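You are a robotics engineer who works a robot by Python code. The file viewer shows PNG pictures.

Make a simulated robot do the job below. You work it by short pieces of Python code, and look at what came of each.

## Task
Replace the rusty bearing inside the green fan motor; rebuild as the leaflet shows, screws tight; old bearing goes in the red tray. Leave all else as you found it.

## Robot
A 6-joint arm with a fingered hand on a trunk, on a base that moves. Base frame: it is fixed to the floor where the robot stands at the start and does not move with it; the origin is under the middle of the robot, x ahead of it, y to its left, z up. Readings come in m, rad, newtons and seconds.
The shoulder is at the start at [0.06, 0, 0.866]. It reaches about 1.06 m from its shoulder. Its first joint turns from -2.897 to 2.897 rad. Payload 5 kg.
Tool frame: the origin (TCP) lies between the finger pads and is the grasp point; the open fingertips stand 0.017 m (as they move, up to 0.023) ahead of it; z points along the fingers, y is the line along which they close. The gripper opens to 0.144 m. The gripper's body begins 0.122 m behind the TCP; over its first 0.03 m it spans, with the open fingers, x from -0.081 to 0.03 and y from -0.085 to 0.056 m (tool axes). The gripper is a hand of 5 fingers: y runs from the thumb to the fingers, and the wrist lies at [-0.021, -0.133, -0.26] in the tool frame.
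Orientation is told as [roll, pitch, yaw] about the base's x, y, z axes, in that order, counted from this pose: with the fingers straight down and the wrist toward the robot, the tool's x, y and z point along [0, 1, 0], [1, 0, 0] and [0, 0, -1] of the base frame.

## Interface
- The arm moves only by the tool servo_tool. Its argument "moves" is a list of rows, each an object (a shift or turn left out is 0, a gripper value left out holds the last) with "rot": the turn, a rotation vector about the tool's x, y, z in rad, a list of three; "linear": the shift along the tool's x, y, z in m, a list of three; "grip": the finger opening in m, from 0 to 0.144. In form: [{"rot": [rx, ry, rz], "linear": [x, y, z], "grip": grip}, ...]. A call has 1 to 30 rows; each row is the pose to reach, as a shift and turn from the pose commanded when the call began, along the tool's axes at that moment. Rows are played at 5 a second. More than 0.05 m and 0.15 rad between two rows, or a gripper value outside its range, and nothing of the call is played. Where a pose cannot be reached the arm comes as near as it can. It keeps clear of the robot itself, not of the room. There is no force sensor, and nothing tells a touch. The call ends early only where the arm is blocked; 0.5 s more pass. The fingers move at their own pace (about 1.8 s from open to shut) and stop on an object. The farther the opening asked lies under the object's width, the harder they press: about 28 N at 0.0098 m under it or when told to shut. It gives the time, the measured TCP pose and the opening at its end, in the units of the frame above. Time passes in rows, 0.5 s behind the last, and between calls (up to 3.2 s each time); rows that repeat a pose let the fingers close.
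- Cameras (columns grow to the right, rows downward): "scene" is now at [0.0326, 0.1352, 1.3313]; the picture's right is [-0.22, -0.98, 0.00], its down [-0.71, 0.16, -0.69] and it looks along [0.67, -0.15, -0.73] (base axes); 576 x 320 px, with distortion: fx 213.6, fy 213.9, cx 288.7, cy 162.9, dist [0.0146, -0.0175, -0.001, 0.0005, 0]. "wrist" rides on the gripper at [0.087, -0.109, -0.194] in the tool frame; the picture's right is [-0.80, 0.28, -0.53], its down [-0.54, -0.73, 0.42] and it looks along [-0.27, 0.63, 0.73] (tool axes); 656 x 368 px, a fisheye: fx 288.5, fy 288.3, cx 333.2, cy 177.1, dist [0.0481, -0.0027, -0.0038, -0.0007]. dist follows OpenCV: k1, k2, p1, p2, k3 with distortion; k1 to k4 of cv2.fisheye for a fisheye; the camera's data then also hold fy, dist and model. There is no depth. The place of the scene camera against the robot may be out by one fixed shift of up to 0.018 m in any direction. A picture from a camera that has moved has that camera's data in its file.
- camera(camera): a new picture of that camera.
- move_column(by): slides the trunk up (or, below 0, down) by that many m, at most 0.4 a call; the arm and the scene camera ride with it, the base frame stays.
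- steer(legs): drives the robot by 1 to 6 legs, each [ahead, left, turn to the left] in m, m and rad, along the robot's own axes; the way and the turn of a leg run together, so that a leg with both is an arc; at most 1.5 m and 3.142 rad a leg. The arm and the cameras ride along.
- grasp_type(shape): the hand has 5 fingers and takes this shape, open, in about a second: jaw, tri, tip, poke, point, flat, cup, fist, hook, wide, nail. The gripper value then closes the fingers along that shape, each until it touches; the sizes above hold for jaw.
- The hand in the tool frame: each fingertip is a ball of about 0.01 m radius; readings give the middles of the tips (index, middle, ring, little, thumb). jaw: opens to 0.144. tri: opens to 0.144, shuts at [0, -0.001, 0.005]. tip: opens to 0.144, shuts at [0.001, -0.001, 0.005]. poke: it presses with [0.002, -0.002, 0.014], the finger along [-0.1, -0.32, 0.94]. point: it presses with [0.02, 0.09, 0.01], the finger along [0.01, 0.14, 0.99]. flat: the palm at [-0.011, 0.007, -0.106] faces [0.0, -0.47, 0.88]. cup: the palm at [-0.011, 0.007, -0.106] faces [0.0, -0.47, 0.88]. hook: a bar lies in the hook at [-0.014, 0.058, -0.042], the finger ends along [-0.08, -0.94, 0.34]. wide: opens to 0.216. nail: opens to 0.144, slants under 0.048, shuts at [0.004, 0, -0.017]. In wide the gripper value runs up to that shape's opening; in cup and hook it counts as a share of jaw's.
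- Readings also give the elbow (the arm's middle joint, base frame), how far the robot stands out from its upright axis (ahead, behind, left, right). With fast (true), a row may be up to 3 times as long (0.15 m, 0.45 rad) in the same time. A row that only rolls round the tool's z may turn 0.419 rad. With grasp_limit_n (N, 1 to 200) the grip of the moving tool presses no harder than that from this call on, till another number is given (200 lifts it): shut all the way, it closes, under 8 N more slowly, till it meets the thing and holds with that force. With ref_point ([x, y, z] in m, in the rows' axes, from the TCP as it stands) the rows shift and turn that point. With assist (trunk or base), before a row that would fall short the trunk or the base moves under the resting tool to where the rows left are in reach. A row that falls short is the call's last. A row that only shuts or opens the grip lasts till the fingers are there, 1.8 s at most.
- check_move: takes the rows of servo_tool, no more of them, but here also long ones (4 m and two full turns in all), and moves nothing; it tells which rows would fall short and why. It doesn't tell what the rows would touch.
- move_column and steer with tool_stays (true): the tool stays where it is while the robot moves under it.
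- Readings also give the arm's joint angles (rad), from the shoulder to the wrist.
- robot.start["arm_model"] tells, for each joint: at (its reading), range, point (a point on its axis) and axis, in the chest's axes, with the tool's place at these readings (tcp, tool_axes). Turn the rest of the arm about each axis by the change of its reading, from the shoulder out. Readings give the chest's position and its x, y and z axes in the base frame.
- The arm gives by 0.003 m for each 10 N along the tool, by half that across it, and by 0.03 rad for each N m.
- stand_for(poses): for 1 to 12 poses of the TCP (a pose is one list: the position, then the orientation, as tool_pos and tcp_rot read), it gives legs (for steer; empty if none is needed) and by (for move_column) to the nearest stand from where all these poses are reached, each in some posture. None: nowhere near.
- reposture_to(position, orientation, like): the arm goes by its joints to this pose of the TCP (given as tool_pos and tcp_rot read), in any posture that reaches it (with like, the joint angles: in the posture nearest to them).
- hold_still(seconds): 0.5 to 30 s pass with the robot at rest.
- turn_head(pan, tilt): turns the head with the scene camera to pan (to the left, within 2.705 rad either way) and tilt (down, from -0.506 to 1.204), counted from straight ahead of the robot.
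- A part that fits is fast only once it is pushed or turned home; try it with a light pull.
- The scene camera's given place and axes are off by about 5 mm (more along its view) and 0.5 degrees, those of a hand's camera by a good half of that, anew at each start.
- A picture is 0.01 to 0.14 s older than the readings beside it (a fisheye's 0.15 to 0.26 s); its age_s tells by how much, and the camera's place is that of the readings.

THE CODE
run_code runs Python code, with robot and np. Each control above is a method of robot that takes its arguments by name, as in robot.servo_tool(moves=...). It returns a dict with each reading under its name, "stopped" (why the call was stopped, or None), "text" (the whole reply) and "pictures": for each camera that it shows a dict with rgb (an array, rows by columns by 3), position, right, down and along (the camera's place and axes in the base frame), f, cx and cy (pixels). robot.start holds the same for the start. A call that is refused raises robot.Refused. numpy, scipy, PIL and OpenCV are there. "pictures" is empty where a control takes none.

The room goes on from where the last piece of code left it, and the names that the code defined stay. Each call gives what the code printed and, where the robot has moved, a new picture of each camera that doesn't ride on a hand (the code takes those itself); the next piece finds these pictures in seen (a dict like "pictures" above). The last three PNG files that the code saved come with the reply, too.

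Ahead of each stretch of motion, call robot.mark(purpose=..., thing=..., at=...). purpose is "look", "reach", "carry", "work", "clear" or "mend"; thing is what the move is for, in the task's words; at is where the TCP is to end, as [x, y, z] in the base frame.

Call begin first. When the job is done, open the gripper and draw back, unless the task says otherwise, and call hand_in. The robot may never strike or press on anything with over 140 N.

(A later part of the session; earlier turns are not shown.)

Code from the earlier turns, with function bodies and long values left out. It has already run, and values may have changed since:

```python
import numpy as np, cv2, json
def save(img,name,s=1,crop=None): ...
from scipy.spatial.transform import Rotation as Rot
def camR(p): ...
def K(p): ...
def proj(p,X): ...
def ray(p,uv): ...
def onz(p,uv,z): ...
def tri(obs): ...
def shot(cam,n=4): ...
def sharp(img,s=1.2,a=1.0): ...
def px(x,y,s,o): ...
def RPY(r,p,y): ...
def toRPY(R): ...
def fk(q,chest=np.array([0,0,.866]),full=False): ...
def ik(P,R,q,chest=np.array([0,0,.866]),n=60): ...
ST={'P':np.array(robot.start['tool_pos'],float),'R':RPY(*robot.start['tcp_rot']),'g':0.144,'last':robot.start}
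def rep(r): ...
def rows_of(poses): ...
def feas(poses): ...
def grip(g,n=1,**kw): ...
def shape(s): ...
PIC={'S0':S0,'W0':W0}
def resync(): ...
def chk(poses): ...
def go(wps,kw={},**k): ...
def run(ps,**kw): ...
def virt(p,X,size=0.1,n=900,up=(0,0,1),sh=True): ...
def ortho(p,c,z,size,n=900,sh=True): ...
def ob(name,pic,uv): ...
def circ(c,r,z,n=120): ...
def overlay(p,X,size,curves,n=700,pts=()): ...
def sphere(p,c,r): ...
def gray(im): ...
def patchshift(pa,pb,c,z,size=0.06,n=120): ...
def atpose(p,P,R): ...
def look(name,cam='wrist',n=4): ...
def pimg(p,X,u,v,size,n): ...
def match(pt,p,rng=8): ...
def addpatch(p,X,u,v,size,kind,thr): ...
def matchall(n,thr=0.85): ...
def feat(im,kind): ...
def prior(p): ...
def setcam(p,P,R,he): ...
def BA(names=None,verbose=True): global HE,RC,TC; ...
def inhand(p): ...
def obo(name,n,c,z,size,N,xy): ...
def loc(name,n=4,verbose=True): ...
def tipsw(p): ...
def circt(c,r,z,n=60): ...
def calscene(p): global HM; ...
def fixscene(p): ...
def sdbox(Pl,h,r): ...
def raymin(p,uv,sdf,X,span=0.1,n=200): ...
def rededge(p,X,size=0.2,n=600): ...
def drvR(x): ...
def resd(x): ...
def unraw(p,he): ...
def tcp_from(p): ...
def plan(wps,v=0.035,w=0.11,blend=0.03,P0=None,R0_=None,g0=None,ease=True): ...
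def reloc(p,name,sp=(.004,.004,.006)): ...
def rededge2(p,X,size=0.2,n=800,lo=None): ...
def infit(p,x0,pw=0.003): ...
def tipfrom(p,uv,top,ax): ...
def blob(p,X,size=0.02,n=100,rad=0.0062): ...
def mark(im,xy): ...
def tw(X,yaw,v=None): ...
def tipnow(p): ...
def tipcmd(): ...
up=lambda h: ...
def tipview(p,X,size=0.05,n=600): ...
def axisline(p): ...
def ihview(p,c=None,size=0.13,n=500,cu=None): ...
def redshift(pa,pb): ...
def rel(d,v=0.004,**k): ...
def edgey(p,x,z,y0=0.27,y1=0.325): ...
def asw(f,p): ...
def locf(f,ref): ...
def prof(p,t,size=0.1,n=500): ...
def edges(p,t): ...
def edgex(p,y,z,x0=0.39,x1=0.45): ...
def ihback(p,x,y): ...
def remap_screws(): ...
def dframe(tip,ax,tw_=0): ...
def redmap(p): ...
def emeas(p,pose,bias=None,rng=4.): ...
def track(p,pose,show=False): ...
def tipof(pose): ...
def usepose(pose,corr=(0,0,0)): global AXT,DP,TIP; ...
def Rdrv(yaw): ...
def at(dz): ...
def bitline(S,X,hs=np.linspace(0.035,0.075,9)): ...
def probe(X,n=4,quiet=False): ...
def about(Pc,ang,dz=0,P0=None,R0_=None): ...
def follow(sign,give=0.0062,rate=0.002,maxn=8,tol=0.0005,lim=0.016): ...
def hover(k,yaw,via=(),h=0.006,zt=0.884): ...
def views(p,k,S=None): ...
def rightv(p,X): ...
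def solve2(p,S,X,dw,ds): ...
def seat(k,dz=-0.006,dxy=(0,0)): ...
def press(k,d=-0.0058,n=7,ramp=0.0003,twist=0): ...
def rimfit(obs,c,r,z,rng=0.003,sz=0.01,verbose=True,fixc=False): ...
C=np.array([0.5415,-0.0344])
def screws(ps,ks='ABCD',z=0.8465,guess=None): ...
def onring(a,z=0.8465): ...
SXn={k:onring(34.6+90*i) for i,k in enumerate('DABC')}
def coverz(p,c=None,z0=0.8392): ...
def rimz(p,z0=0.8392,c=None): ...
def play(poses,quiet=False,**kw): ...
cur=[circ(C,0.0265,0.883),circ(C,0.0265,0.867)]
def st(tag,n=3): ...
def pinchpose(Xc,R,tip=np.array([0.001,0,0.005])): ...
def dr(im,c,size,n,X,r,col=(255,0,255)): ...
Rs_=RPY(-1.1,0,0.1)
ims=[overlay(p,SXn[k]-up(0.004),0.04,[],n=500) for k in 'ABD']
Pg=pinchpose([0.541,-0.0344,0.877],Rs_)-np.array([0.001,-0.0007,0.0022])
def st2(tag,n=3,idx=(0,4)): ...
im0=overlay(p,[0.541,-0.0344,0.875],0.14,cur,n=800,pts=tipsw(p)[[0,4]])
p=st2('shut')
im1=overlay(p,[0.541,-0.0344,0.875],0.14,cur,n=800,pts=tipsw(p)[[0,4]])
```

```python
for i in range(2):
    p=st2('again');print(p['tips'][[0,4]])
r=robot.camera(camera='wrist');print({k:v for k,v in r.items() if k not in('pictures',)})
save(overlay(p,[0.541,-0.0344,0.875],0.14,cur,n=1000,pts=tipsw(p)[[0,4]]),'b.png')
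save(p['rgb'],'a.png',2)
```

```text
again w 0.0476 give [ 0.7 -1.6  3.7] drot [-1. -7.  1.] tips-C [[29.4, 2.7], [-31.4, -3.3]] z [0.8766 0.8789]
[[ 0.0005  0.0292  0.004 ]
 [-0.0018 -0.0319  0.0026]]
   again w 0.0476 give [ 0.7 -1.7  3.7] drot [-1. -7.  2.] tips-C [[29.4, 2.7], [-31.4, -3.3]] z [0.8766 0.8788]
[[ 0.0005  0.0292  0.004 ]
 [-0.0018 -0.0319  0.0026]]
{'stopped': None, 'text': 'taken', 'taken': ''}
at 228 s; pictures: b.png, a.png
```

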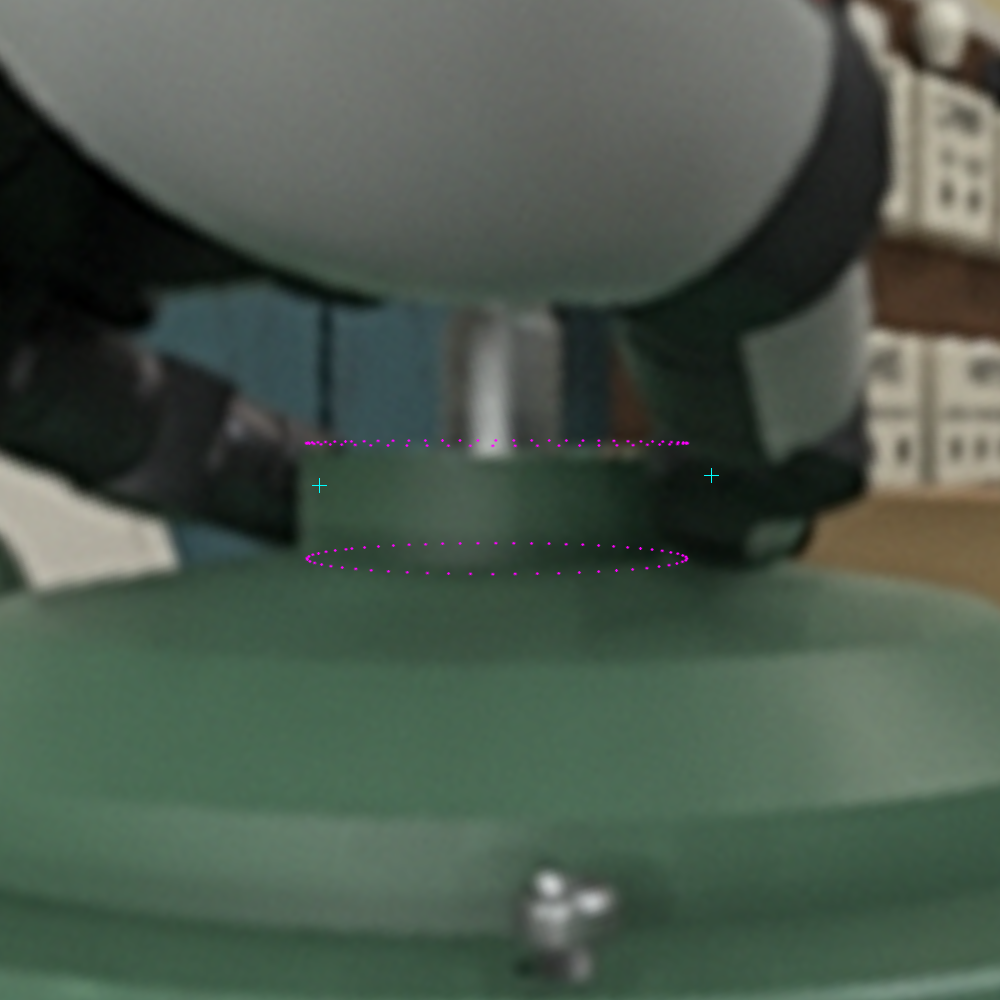

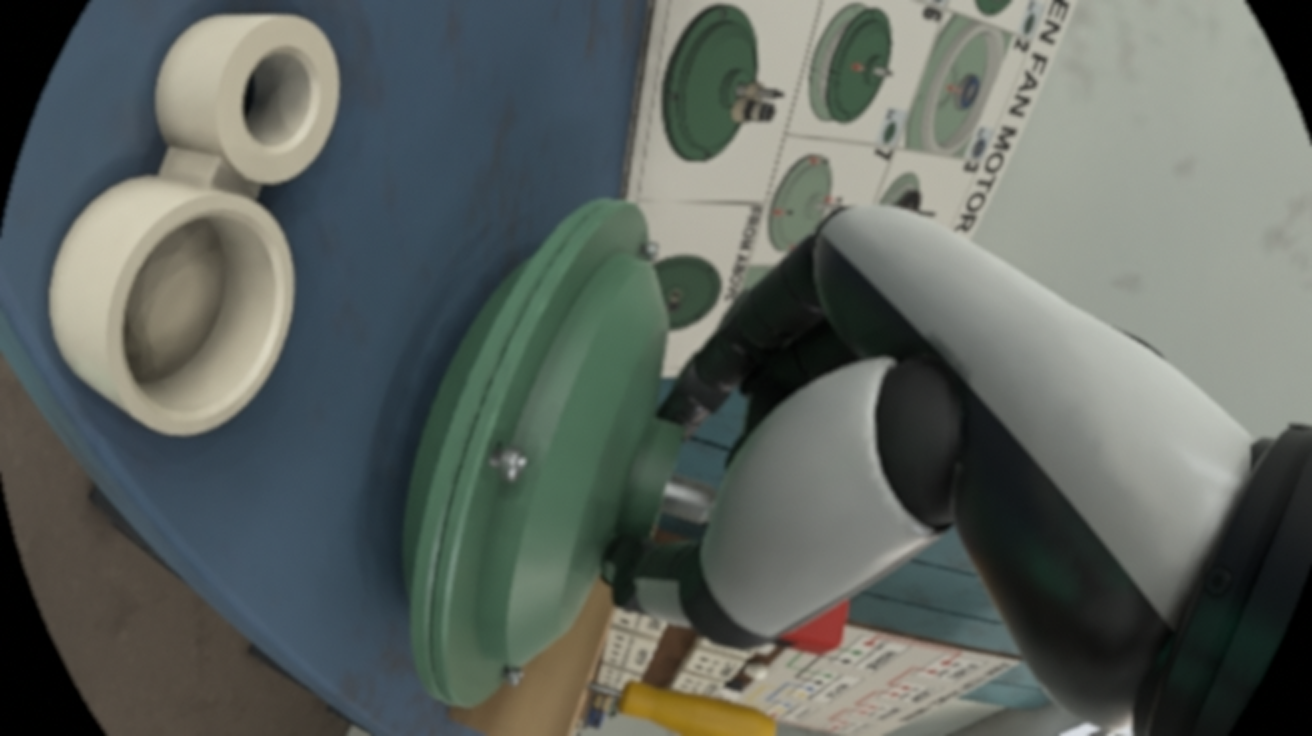

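```python
Pcov=ST['P'].copy();print(Pcov)
robot.mark(purpose='work',thing='top cover of the green fan motor',at=list(Pcov+up(0.01)))
p0=p
rel([0,0,0.003],v=0.002)
p=st2('+3')
def sv(p): return np.vstack([overlay(p,[0.541,-0.0344,0.875],0.14,cur,n=800,pts=tipsw(p)[[0,4]])[250:550],overlay(p,[0.48,0.05,0.838],0.10,[circ(C,0.1074,0.8392,400)],n=800)[200:600]])
save(np.hstack([sv(p0),sv(p)]),'b.png')
```

```text
[ 0.5408 -0.0297  0.875 ]
t 229.2 pos [0.5407, -0.0291, 0.8814] rot [-1.101, -0.005, 0.102] w 0.0424 | err mm [-0.1  0.6  3.4] mrad [-0. -5.  2.] stopped None
   +3 w 0.0424 give [0.9 0.  3.7] drot [ 1. -8.  2.] tips-C [[30.6, 3.2], [-30.5, -2.5]] z [0.8791 0.8806]
at 229 s; pictures: scene, b.png
```

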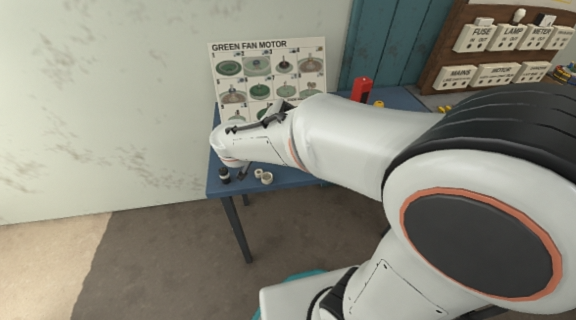

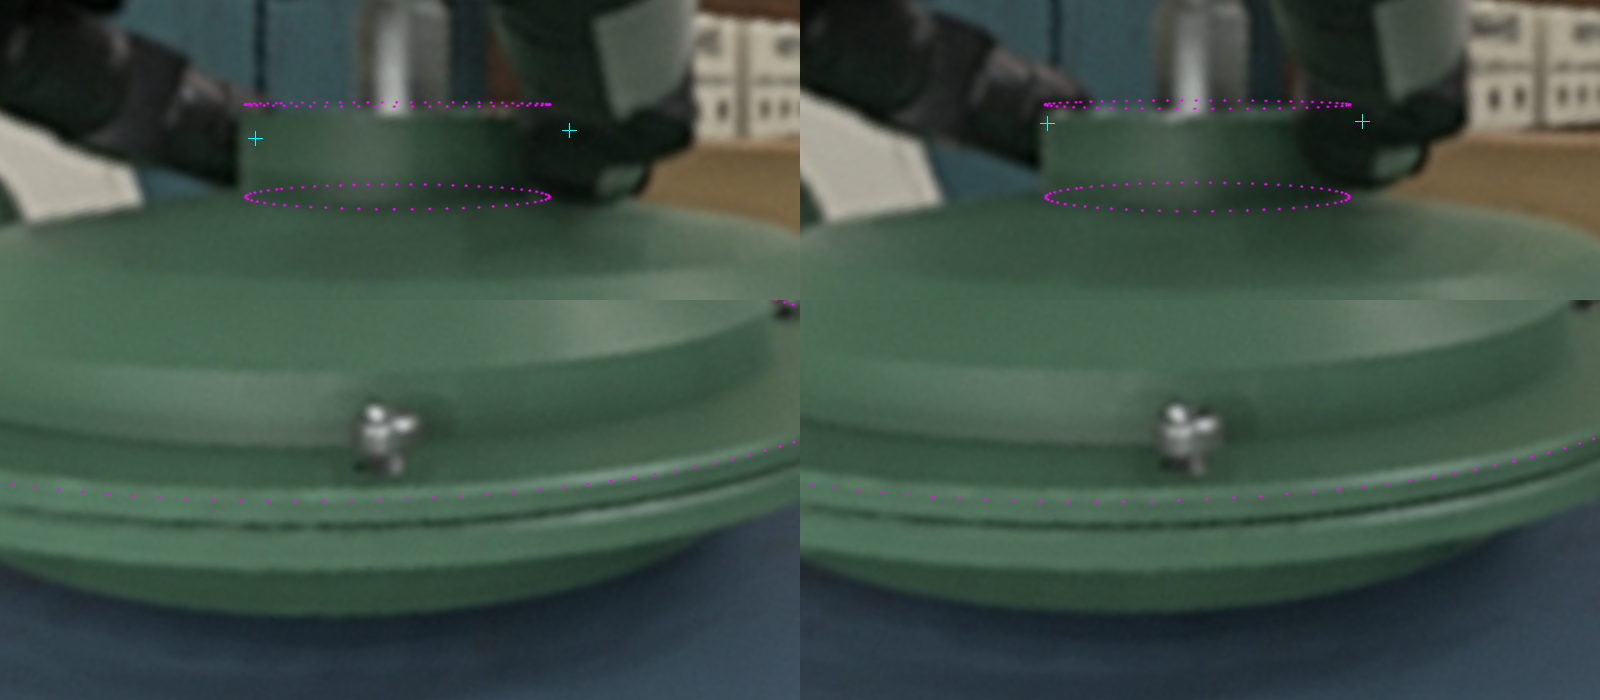

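```python
robot.mark(purpose='mend',thing='top cover of the green fan motor',at=list(Pcov))
go([(Pcov,)],v=0.003)
p0=st2('down')
grip(0.02,grasp_limit_n=20)
p=st2('tight');print(p['tips'][[0,4]],ST['last']['text'][:1500])
save(np.hstack([sv(p0),sv(p)]),'b.png')
```

```text
t 229.9 pos [0.5411, -0.0289, 0.8803] rot [-1.103, -0.01, 0.102] w 0.0423 | err mm [0.3 0.8 5.3] mrad [ -2. -10.   2.] stopped None
   down w 0.0423 give [ 1.2 -0.2  5.5] drot [ -2. -12.   2.] tips-C [[30.5, 2.3], [-29.8, -2.9]] z [0.8799 0.8801]
t 230.3 pos [0.5412, -0.0289, 0.8804] rot [-1.103, -0.01, 0.102] w 0.0419 | err mm [0.4 0.8 5.4] mrad [ -2. -10.   2.] stopped None
   tight w 0.0419 give [1.1 0.  5.5] drot [ -2. -13.   2.] tips-C [[30.4, 3.2], [-29.9, -2.7]] z [0.8785 0.8801]
[[ 0.0001  0.0297  0.0051]
 [-0.0019 -0.0309  0.0038]] t: 230.3
tool_pos: [0.5412, -0.0289, 0.8804]
tcp_rot: [-1.103, -0.01, 0.102]
gripper_width: 0.0419
shape: tip
fingertips: [[0.0001, 0.0297, 0.0051], [-0.012, -0.0031, -0.0843], [-0.0357, -0.0057, -0.0926], [-0.0524, -0.0079, -0.1001], [-0.0019, -0.0309, 0.0038]]
joint angles: [-0.501, -0.075, 0.0, 2.264, -1.801, 1.321, 0.461]
elbow: [0.0717, 0.0052, 1.2205]
joints allow a turn about the tool's z of: [1.745, -2.443]
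trunk travel left (down, up): [-0.275, 0.315]
robot x, y, heading: [0.0023, 0.0025, -0.002]
stands out: [0.603, 0.319, 0.319, 0.319]
chest position: [-0.0003, 0.0007, 0.8666]
chest axes: [[1.0, 0.0, 0.0], [0.0, 1.0, -0.0008], [0.0, 0.0008, 1.0]]
head pan, tilt: [-0.22, 0.813]
at 230 s; pictures: scene, b.png
```

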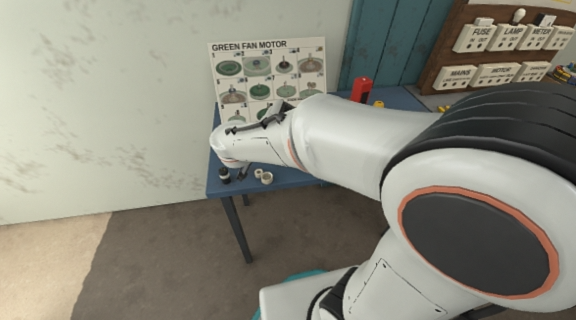

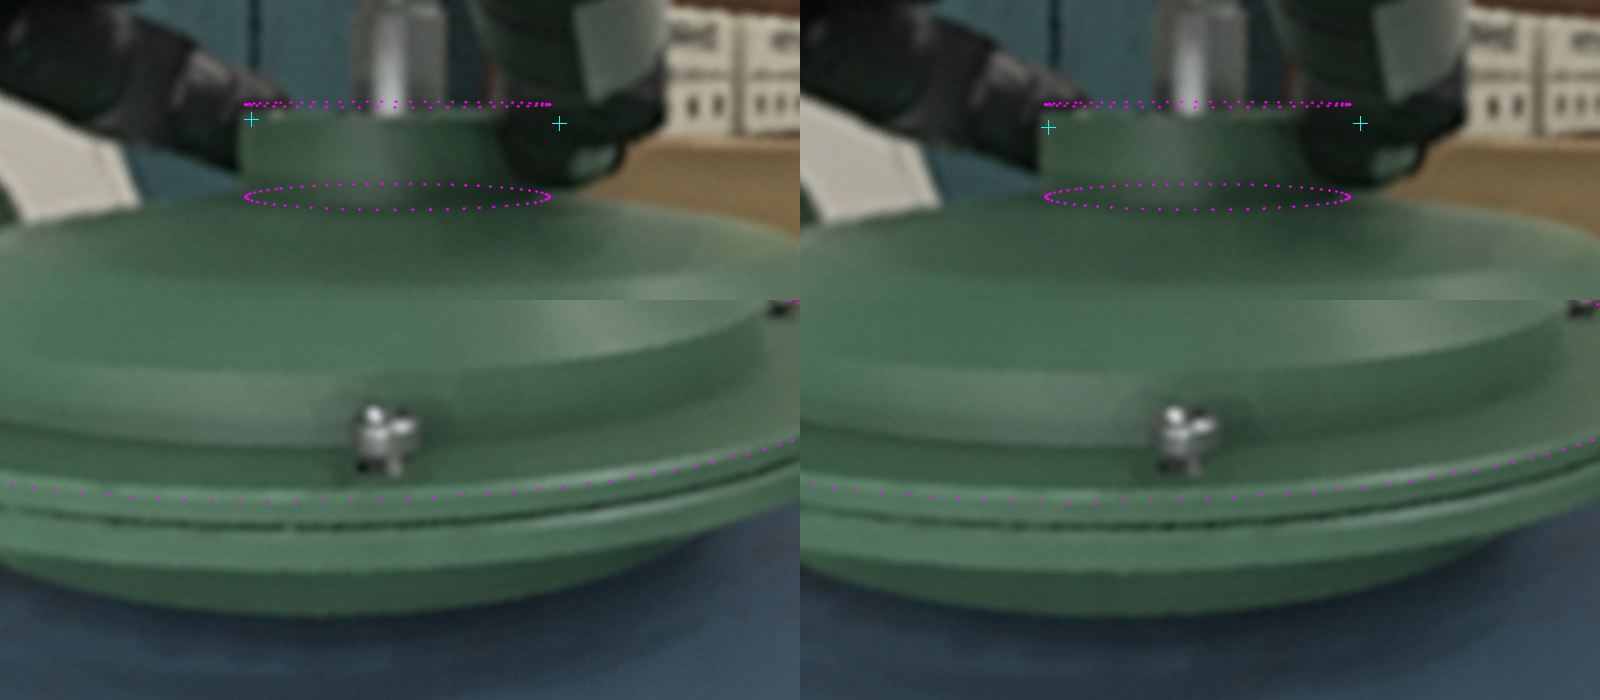

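```python
robot.mark(purpose='work',thing='top cover of the green fan motor',at=list(Pcov+up(0.01)))
rel([0,0,0.003],v=0.002)
p0=st2('+3');print(p0['tips'][[0,4]].tolist())
rel([0,0,0.002],v=0.002)
p=st2('+5');print(p['tips'][[0,4]].tolist())
save(np.hstack([sv(p0),sv(p)]),'b.png')
```

```text
t 231.2 pos [0.5414, -0.029, 0.8818] rot [-1.103, -0.008, 0.102] w 0.0419 | err mm [0.6 0.7 3.8] mrad [-2. -8.  2.] stopped None
   +3 w 0.0419 give [ 1.  -0.1  3.4] drot [ -1. -10.   2.] tips-C [[29.3, 2.9], [-30.0, -3.3]] z [0.8789 0.8801]
[[0.0003, 0.0286, 0.0053], [-0.0013, -0.031, 0.0046]]
t 231.7 pos [0.5409, -0.0292, 0.8826] rot [-1.102, -0.004, 0.104] w 0.042 | err mm [0.1 0.5 2.6] mrad [-2. -4.  4.] stopped None
   +5 w 0.0420 give [ 0.6 -0.2  2. ] drot [-1. -7.  3.] tips-C [[28.9, 2.9], [-31.2, -1.6]] z [0.8795 0.8801]
[[0.0003, 0.0286, 0.0053], [0.0001, -0.0316, 0.0033]]
at 232 s; pictures: scene, b.png
```

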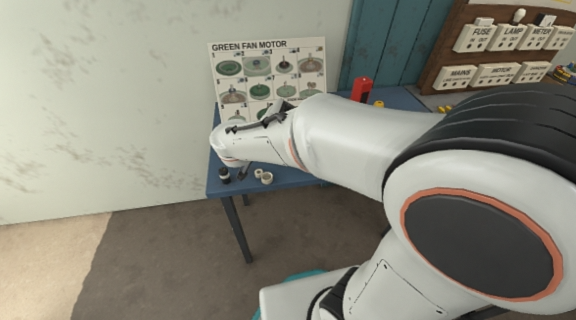

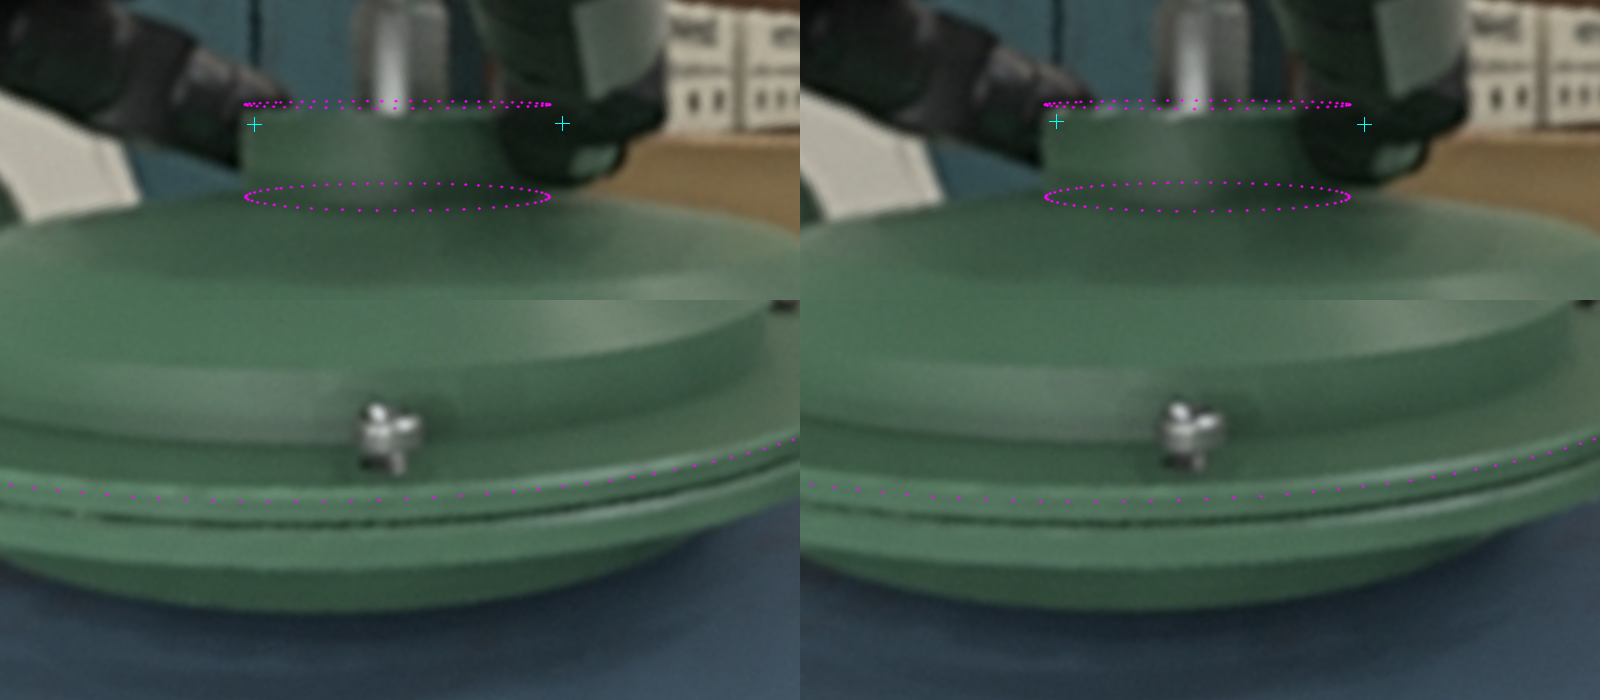

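```python
rel([0,0,0.0025],v=0.0025)
p0=st2('+7.5');print(p0['tips'][[0,4]].tolist())
if max(tipsw(p0)[[0,4],2])<0.8835:
    rel([0,0,0.0025],v=0.0025)
p=st2('+10');print(p['tips'][[0,4]].tolist())
save(np.hstack([sv(p0),sv(p)]),'b.png')
```

```text
t 232.4 pos [0.5409, -0.0294, 0.8844] rot [-1.102, -0.002, 0.104] w 0.041 | err mm [0.1 0.3 1.9] mrad [-2. -2.  4.] stopped None
   +7.5 w 0.0410 give [0.6 0.  1.6] drot [-1. -4.  3.] tips-C [[29.5, 3.4], [-30.5, -2.0]] z [0.8813 0.8808]
[[0.0006, 0.0292, 0.0052], [0.0012, -0.031, 0.0046]]
t 233.3 pos [0.5409, -0.0268, 0.894] rot [-1.107, -0.011, 0.11] w 0.0261 | err mm [0.1 2.9 9. ] mrad [ -6. -12.  10.] stopped None
   +10 w 0.0261 give [0.8 2.  8.9] drot [ -3. -15.   6.] tips-C [[8.3, 7.7], [-10.2, 5.9]] z [0.89   0.8925]
[[0.0036, 0.0082, 0.0016], [0.0012, -0.0103, 0.0002]]
at 233 s; pictures: scene, b.png
```

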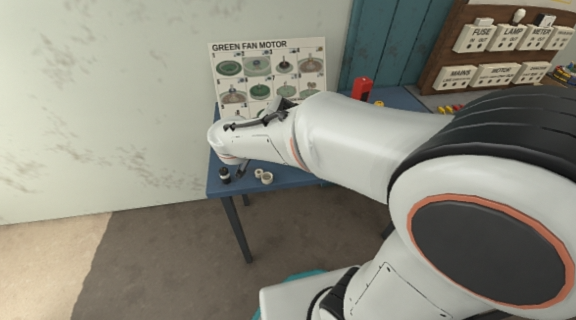

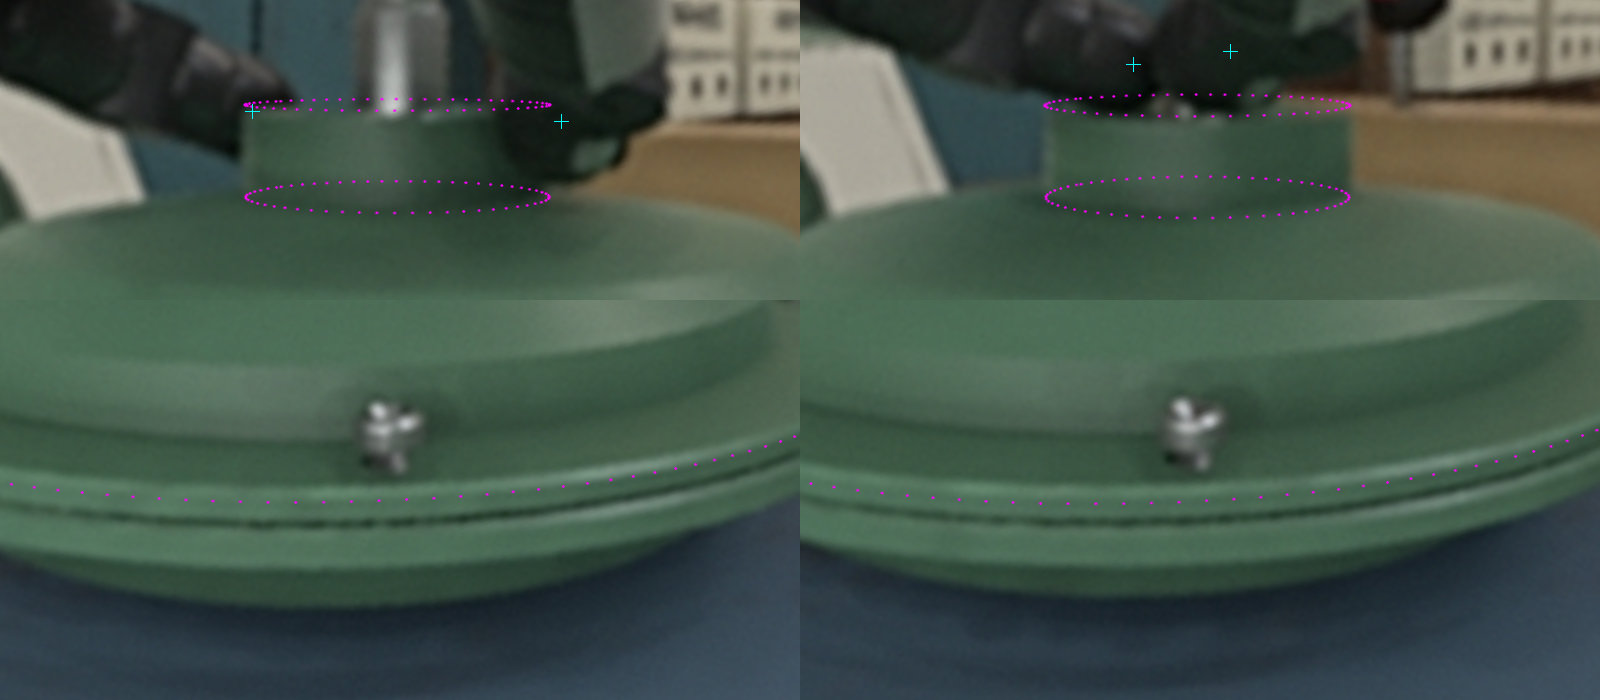

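```python
r=robot.hold_still(seconds=0.5);ST['last']=r;rep(r)
p=st2('rest',6);print(p['tips'][[0,4]].tolist())
save(overlay(p,[0.541,-0.0344,0.885],0.10,cur+[circ(C,0.0075,0.89)],n=1000,pts=tipsw(p)[[0,4]]),'b.png')
save(p['rgb'],'a.png',2)
```

```text
t 233.8 pos [0.5407, -0.0269, 0.894] rot [-1.107, -0.009, 0.11] w 0.0242 | err mm [-0.1  2.8  9. ] mrad [ -6. -10.  10.] stopped None
   rest w 0.0242 give [1.5 2.7 8.3] drot [ -5. -14.   7.] tips-C [[10.3, 8.8], [-9.2, 6.6]] z [0.8905 0.8921]
[[0.0028, 0.0096, 0.001], [0.0011, -0.01, 0.0002]]
at 234 s; pictures: scene, b.png, a.png
```

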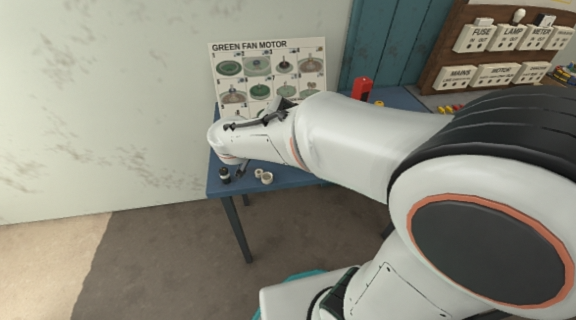

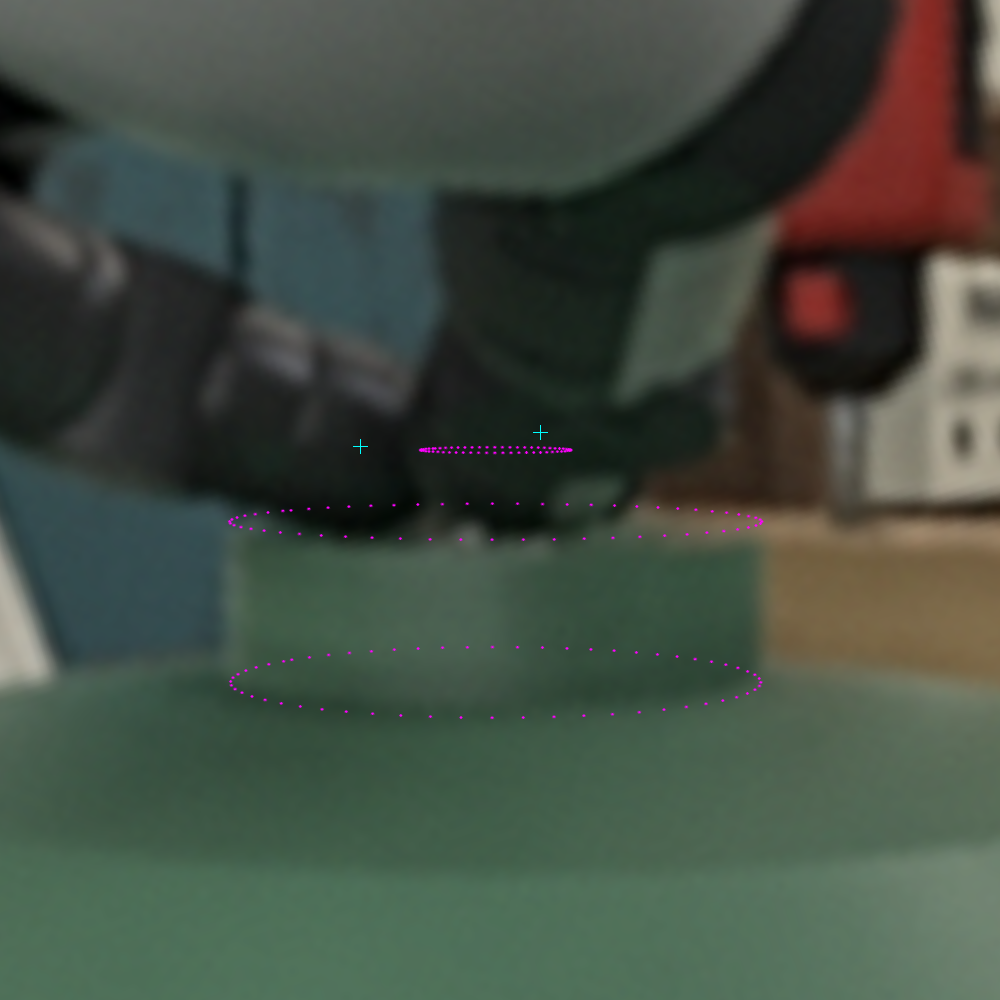

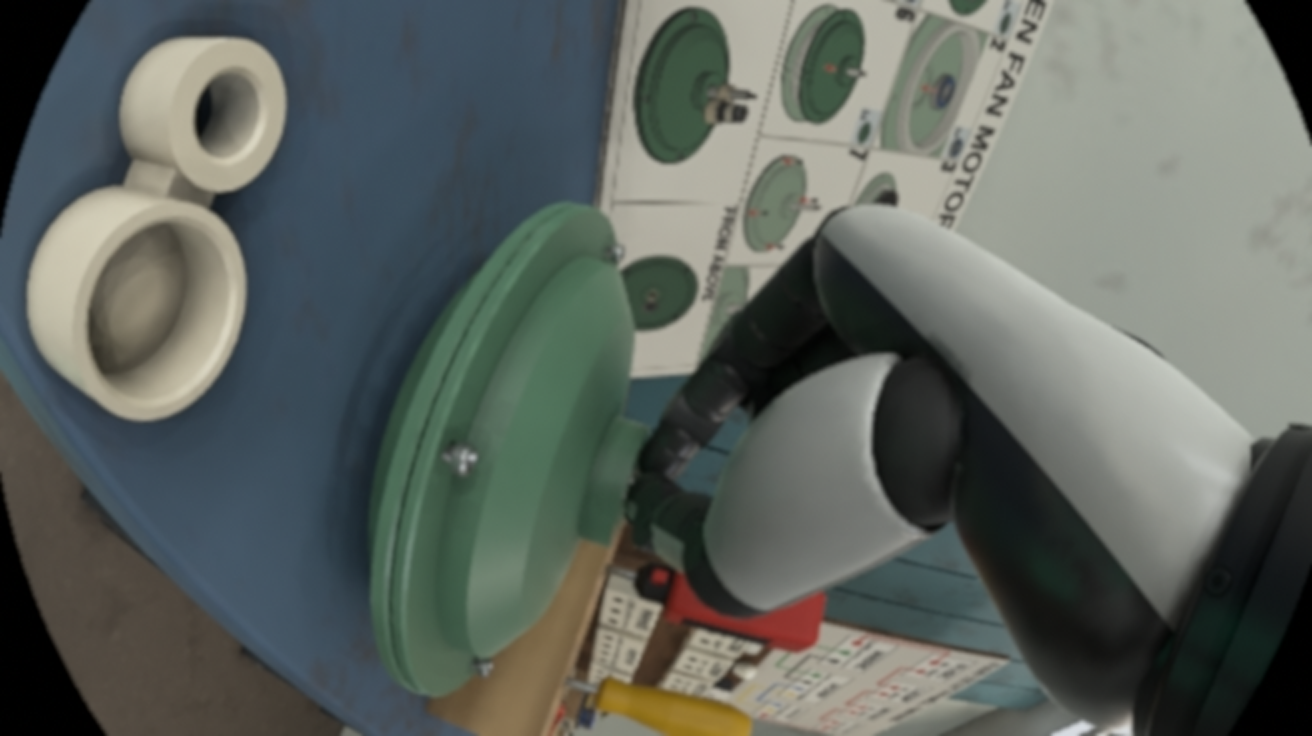

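```python
for k,p in PIC.items():
    if k.startswith('W') and 'tips' in p:
        t=p['tips']*1000
        print(k,'tcp',p['tcp'],'idx',t[0].round(1),'mid',t[1].round(1),'th',t[4].round(1))
```

```text
W0 tcp [ 0.3714 -0.2281  1.0195] idx [ 8.9 80.1  5.3] mid [-15.4  82.    6.1] th [ -0.4 -83.1   3. ]
W1 tcp [ 0.3805 -0.1973  1.0309] idx [11.8 68.8  7.6] mid [-13.6  74.2   5.2] th [  0.6 -73.2   5. ]
W2 tcp [ 0.5112 -0.0586  1.0576] idx [11.8 39.3  6.2] mid [-12.   38.3   6.3] th [  1.1 -40.6   4.3]
W3 tcp [ 0.533  -0.068   0.9446] idx [11.9 34.5  6.5] mid [-11.6  35.1   5.9] th [  0.2 -36.3   5.3]
W4 tcp [ 0.5333 -0.0685  0.9445] idx [13.  19.9  6.5] mid [-12.5  17.8   4.9] th [  0.  -20.8   3.5]
W5 tcp [ 0.5322 -0.07    0.9732] idx [13.7 19.3  5.7] mid [-12.5  17.8   4.9] th [  0.  -20.8   3.5]
W6 tcp [0.4666 0.2364 0.85  ] idx [12.6 20.2  7. ] mid [-12.5  17.8   4.9] th [  1.2 -20.5   3.7]
W7 tcp [0.4664 0.2359 0.8352] idx [11.9 35.2  5.1] mid [-11.8  33.9   5.5] th [  0.3 -37.5   3.5]
W8 tcp [ 0.5339 -0.066   1.    ] idx [12.5 37.6  5.3] mid [-11.7  38.3   5.7] th [  0.4 -39.3   3.9]
W9 tcp [ 0.5395 -0.0341  0.9212] idx [11.6 32.7  4.7] mid [-12.9  33.2   5.1] th [  0.  -34.4   4.2]
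W10 tcp [ 0.5386 -0.0353  0.9185] idx [12.1 16.5  4.9] mid [-12.7  18.2   3.5] th [  0.2 -17.7   3.2]
W11 tcp [ 0.5385 -0.0347  0.9379] idx [12.1 16.5  4.9] mid [-12.6  17.6   5. ] th [  0.3 -17.3   2.9]
W12 tcp [0.4699 0.1399 0.8276] idx [13.5 16.6  5.3] mid [-12.6  17.6   5. ] th [ -0.1 -18.2   3.5]
W13 tcp [0.4697 0.1397 0.817 ] idx [11.8 33.   6.2] mid [-12.7  33.    6.3] th [ -0.2 -35.5   3.5]
W14 tcp [ 0.5812 -0.2184  1.0697] idx [12.8 44.   6.3] mid [-11.6  43.4   6. ] th [  0.1 -46.5   4.2]
W15 tcp [ 0.5795 -0.2178  0.9823] idx [11.4 38.2  6.3] mid [-13.4  37.7   5.5] th [ -0.1 -39.2   4. ]
W16 tcp [ 0.5796 -0.2177  0.9826] idx [12.2 28.1  5.4] mid [-13.2  27.5   4.8] th [  0.4 -29.    3.4]
W17 tcp [ 0.5789 -0.2176  1.0672] idx [12.4 27.8  4.5] mid [-12.4  27.5   6. ] th [  1.1 -29.5   4. ]
W18 tcp [0.6204 0.0211 1.0268] idx [12.4 27.8  4.5] mid [-11.7  28.3   6.1] th [  0.5 -28.5   4.3]
W19 tcp [0.6192 0.0224 1.0197] idx [12.4 27.8  4.5] mid [-11.7  28.3   6.1] th [  0.5 -28.5   4.3]
W20 tcp [0.6196 0.0223 1.0173] idx [12.4 27.8  4.5] mid [-11.7  28.3   6.1] th [  0.5 -28.5   4.3]
W21 tcp [0.6195 0.0224 1.0172] idx [12.4 27.8  4.5] mid [-11.7  28.3   6.1] th [  0.5 -28.5   4.3]
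W22 tcp [0.6192 0.0242 1.0171] idx [12.9 27.2  4.8] mid [-11.9  28.1   4.8] th [  0.5 -28.5   4.3]
W23 tcp [0.5709 0.3359 0.8648] idx [13.5 27.5  5.3] mid [-12.1  27.4   5. ] th [  1.3 -29.2   3.3]
W24 tcp [0.5715 0.3173 0.8644] idx [13.5 27.5  5.3] mid [-12.1  27.4   5. ] th [  1.3 -29.2   3.3]
W25 tcp [0.6191 0.0222 1.0269] idx [13.7 27.3  5.4] mid [-12.1  27.4   5. ] th [  0.6 -28.8   4.1]
W26 tcp [0.6207 0.0253 1.0173] idx [13.7 27.3  5.4] mid [-12.1  27.4   5. ] th [  0.6 -28.8   4.1]
W27 tcp [0.621  0.0253 1.0162] idx [13.7 27.3  5.4] mid [-12.1  27.4   5. ] th [  0.5 -28.8   4.2]
W28 tcp [0.621  0.0255 1.0164] idx [11.3 27.1  5. ] mid [-12.1  27.4   5. ] th [ -0.2 -29.6   4.2]
W29 tcp [0.621  0.0255 1.0164] idx [11.3 27.1  5. ] mid [-12.1  27.4   5. ] th [ -0.2 -29.6   4.2]
W30 tcp [0.6197 0.0247 1.0295] idx [11.7 25.2  5.9] mid [-12.1  27.4   5. ] th [  0.9 -31.1   3.9]
W31 tcp [0.3838 0.0481 0.8656] idx [11.7 25.2  5.9] mid [-12.1  27.4   5. ] th [ -1.1 -29.9   3.4]
W32 tcp [0.3997 0.0484 0.8662] idx [11.7 25.2  5.9] mid [-11.4  28.4   4.9] th [ -3.1 -30.6   3.8]
W33 tcp [0.4046 0.0477 0.8669] idx [11.7 25.2  5.9] mid [-11.4  28.4   4.9] th [ -3.1 -30.6   3.8]
W34 tcp [0.622  0.0233 1.0328] idx [11.7 25.2  5.9] mid [-11.4  28.4   4.9] th [ -1.  -30.4   3.7]
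W35 tcp [0.6214 0.0241 1.0223] idx [11.7 25.2  5.9] mid [-11.4  28.4   4.9] th [ -1.  -30.4   3.7]
W36 tcp [0.6203 0.0234 1.0189] idx [11.  26.1  4.9] mid [-11.5  27.6   3.6] th [ -1.3 -30.    3.9]
W41 tcp [0.6227 0.0215 1.0198] idx [11.  26.1  4.9] mid [-12.4  26.4   5.5] th [ -1.3 -30.    3.9]
W42 tcp [0.6204 0.0212 1.0199] idx [11.  26.1  4.9] mid [-12.4  26.4   5.5] th [ -1.3 -30.    3.9]
W43 tcp [0.6195 0.0225 1.0156] idx [12.3 25.4  5.4] mid [-11.5  27.4   4.2] th [ -1.3 -29.6   4.2]
W44 tcp [0.6191 0.0216 1.0165] idx [12.1 28.6  6.4] mid [-12.4  26.3   4.9] th [  2.4 -30.2   4.5]
W45 tcp [0.6202 0.0221 1.0137] idx [12.1 28.7  6.6] mid [-12.9  25.4   5.1] th [  4.9 -30.2   4.2]
W46 tcp [0.6197 0.0208 1.014 ] idx [12.1 28.7  6.6] mid [-12.8  26.    5.4] th [  3.8 -30.1   3.7]
W47 tcp [0.6194 0.0218 1.0161] idx [11.  29.3  6.4] mid [-13.1  26.    4.2] th [  4.7 -29.4   4. ]
W48 tcp [0.621  0.0216 1.0179] idx [13.  29.3  5.9] mid [-12.   26.    5.4] th [  5.4 -29.9   3.5]
W49 tcp [0.6227 0.0194 1.0455] idx [13.  29.3  5.9] mid [-12.   26.    5.4] th [  5.5 -29.5   4.3]
W50 tcp [0.6208 0.0191 1.0219] idx [13.  29.3  5.9] mid [-12.   26.    5.4] th [  5.5 -29.5   4.3]
W51 tcp [0.6194 0.0187 1.0171] idx [11.9 29.   6.2] mid [-12.   26.    5.4] th [  5.1 -29.1   4.3]
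W52 tcp [0.6196 0.0191 1.0168] idx [11.9 29.   6.2] mid [-12.   26.    5.4] th [  5.1 -28.6   3.3]
W53 tcp [0.6199 0.02   1.0391] idx [11.9 29.   6.2] mid [-12.   26.    5.4] th [  5.1 -28.6   3.3]
W54 tcp [0.4832 0.0392 1.0231] idx [12.1 28.3  6.4] mid [-12.9  26.3   5.9] th [  3.7 -30.    3.5]
W55 tcp [0.4868 0.0385 1.0183] idx [12.1 28.3  6.4] mid [-12.9  26.3   5.9] th [  3.7 -30.    3.5]
W56 tcp [0.4858 0.0378 1.0146] idx [12.1 28.3  6.4] mid [-12.9  26.3   5.9] th [  3.7 -30.    3.5]
W57 tcp [0.4857 0.0389 1.0178] idx [12.1 28.3  6.4] mid [-12.9  26.3   5.9] th [  3.7 -30.    3.5]
W58 tcp [ 0.4627 -0.0965  1.0239] idx [12.1 28.3  6.4] mid [-11.8  26.    4.6] th [  5.5 -30.    4.2]
W59 tcp [ 0.4605 -0.0944  1.0188] idx [12.1 28.3  6.4] mid [-11.8  26.    4.6] th [  5.5 -30.    4.2]
W60 tcp [ 0.4615 -0.0925  1.0154] idx [12.1 28.3  6.4] mid [-11.8  26.    4.6] th [  5.2 -30.3   3.7]
W61 tcp [ 0.46   -0.0927  1.0183] idx [12.1 28.3  6.4] mid [-12.1  25.2   3.9] th [  4.6 -30.6   3.8]
W62 tcp [ 0.46   -0.0927  1.0183] idx [12.1 28.3  6.4] mid [-12.1  25.2   3.9] th [  4.6 -30.6   3.8]
W63 tcp [ 0.598  -0.117   1.0271] idx [11.9 29.3  6.5] mid [-12.7  26.1   4.8] th [  5.  -29.3   4. ]
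W64 tcp [ 0.594  -0.1185  1.0223] idx [11.9 29.3  6.5] mid [-12.7  26.1   4.8] th [  5.  -29.3   4. ]
W65 tcp [ 0.595  -0.1195  1.0165] idx [11.9 29.3  6.5] mid [-12.7  26.1   4.8] th [  5.  -29.3   4. ]
W66 tcp [ 0.5946 -0.1195  1.0177] idx [11.9 29.3  6.5] mid [-13.1  24.9   5.2] th [  5.4 -28.9   3.1]
W67 tcp [ 0.5946 -0.1195  1.0177] idx [11.9 29.3  6.5] mid [-13.1  24.9   5.2] th [  5.4 -28.9   3.1]
W68 tcp [ 0.5825 -0.2194  1.0508] idx [11.5 28.9  5.4] mid [-13.1  24.9   5.2] th [  3.6 -29.1   4.6]
W69 tcp [ 0.5822 -0.2159  0.9792] idx [11.5 28.9  5.4] mid [-13.1  24.9   5.2] th [  3.6 -29.1   4.6]
W70 tcp [ 0.5818 -0.2158  0.9796] idx [11.4 37.9  5.8] mid [-13.1  36.4   4.5] th [ -0.2 -39.7   3.7]
W71 tcp [ 0.5407 -0.0342  0.8833] idx [11.1 47.6  5.6] mid [-11.9  47.4   5.5] th [ -0.6 -48.4   3.9]
W72 tcp [ 0.5408 -0.034   0.8838] idx [12.2 29.9  5.7] mid [-13.   31.4   5.4] th [  0.2 -36.7   4.3]
W73 tcp [ 0.5408 -0.0332  0.8957] idx [12.8 23.1  5.1] mid [-11.9  24.    4.2] th [ -0.4 -24.9   2.6]
W74 tcp [ 0.5417 -0.0358  0.8834] idx [12.1 44.3  6. ] mid [-12.7  45.5   5.8] th [  0.4 -45.1   3.9]
W75 tcp [ 0.5415 -0.0329  0.8829] idx [13.7 29.6  5.5] mid [-13.4  31.2   5.3] th [ -0.7 -34.6   4. ]
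Wt tcp [ 0.5407 -0.0269  0.894 ] idx [2.8 9.6 1. ] mid [-12.   -3.1 -84.3] th [  1.1 -10.    0.2]
W76 tcp [ 0.5401 -0.0367  0.9796] idx [-0.1 40.  -5.4] mid [-13.4  -4.3 -66.7] th [  1.1 -41.1  -5.9]
W77 tcp [ 0.5412 -0.0354  0.8758] idx [-0.3 42.2 -1.7] mid [-12.2  -4.7 -67. ] th [  0.8 -43.6  -4.3]
W78 tcp [ 0.54   -0.0354  0.8701] idx [ 0.7 34.9 -8.6] mid [-12.7  -3.9 -81.9] th [  0.5 -34.  -11.7]
W80 tcp [0.536  0.024  0.9173] idx [ 3.4 82.   3.8] mid [-13.4  -5.5 -63.7] th [ -0.5 -82.4   2.6]
at 234 s; pictures: none, as the robot has not moved
```

```python
robot.mark(purpose='mend',thing='top cover of the green fan motor',at=list(Pcov))
play([(ST['P']+up(0.004),Rs_,0.035),(ST['P']+up(0.007),Rs_,0.05),(ST['P']+up(0.007),Rs_,0.058),(Pcov+up(0.009),Rs_,0.058),(Pcov+up(0.002),Rs_,0.058),(Pcov+np.array([-0.0008,0,-0.001]),Rs_,0.058)],grasp_limit_n=6)
p0=st2('low');print(p0['tips'][[0,4]].tolist())
grip(0.03,grasp_limit_n=6)
p=st2('6N');print(p['tips'][[0,4]].tolist())
save(np.hstack([sv(p0),sv(p)]),'b.png')
```

```text
t 236.0 pos [0.5412, -0.0288, 0.877] rot [-1.104, -0.004, 0.103] w 0.059 | err mm [1.2 0.9 3. ] mrad [-4. -4.  3.] stopped None
   low w 0.0590 give [ 1.5 -0.6  4. ] drot [-1. -5.  3.] tips-C [[38.4, 4.3], [-38.7, -4.3]] z [0.8766 0.8773]
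[[-0.0003, 0.0382, 0.004], [-0.0015, -0.0394, 0.0041]]
t 236.7 pos [0.5411, -0.0284, 0.8772] rot [-1.104, -0.004, 0.105] w 0.0456 | err mm [1.1 1.3 3.2] mrad [-4. -4.  5.] stopped None
   6N w 0.0456 give [ 0.9 -0.4  3.5] drot [-1. -6.  4.] tips-C [[34.6, 2.1], [-34.3, -3.1]] z [0.8761 0.8759]
[[-0.0012, 0.0348, 0.0059], [-0.0005, -0.0343, 0.0041]]
at 237 s; pictures: scene, b.png
```

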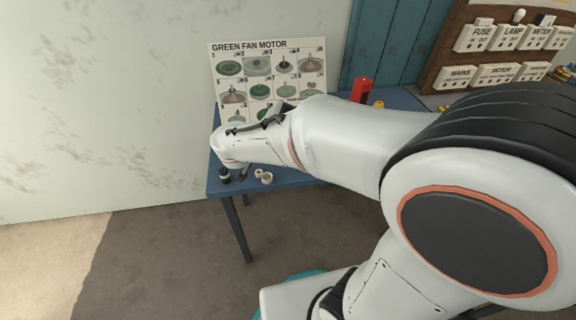

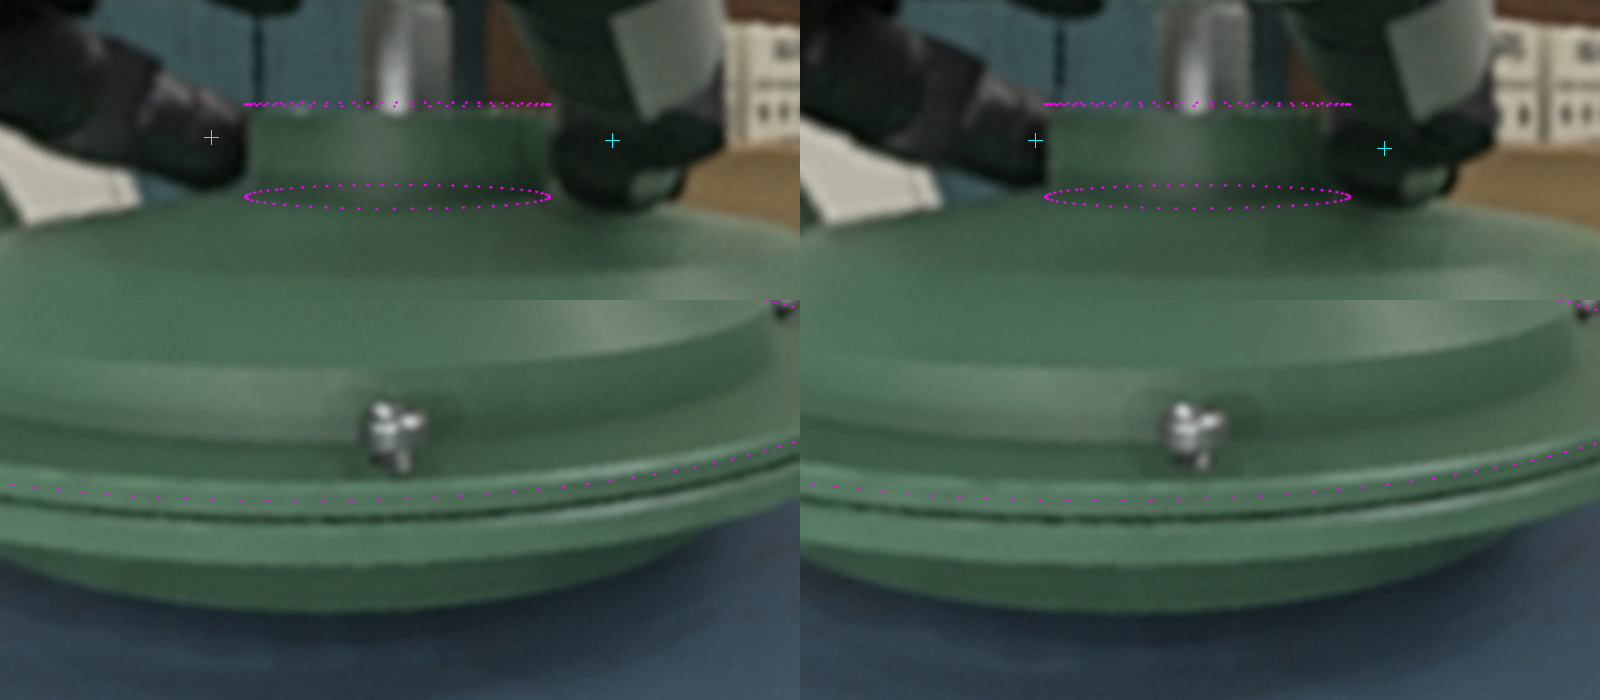

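```python
robot.mark(purpose='work',thing='top cover of the green fan motor',at=list(Pcov+up(0.01)))
Pcov=ST['P'].copy()
play([(ST['P']-up(0.001),Rs_,0.03)]*2,grasp_limit_n=10)
p0=st2('10N');print(p0['tips'][[0,4]].tolist())
rel([0,0,0.004],v=0.004)
p=st2('+3');print(p['tips'][[0,4]].tolist())
save(np.hstack([sv(p0),sv(p)]),'b.png')
```

```text
t 237.6 pos [0.5408, -0.0289, 0.8765] rot [-1.104, -0.009, 0.105] w 0.0473 | err mm [0.8 0.8 3.5] mrad [-3. -9.  5.] stopped None
   10N w 0.0473 give [ 1.2 -1.   4.2] drot [ -1. -13.   4.] tips-C [[33.6, 1.6], [-33.8, -3.5]] z [0.8754 0.8761]
[[-0.0005, 0.0334, 0.0059], [-0.0011, -0.0341, 0.0035]]
t 238.5 pos [0.541, -0.0249, 0.8811] rot [-1.102, -0.007, 0.106] w 0.044 | err mm [1.  4.8 4.1] mrad [-1. -7.  6.] stopped None
   +3 w 0.0440 give [1.3 4.3 4.2] drot [ 1. -9.  5.] tips-C [[29.1, 7.6], [-30.5, 2.7]] z [0.8791 0.8799]
[[0.0001, 0.0289, 0.005], [-0.0005, -0.0308, 0.0032]]
at 239 s; pictures: scene, b.png
```

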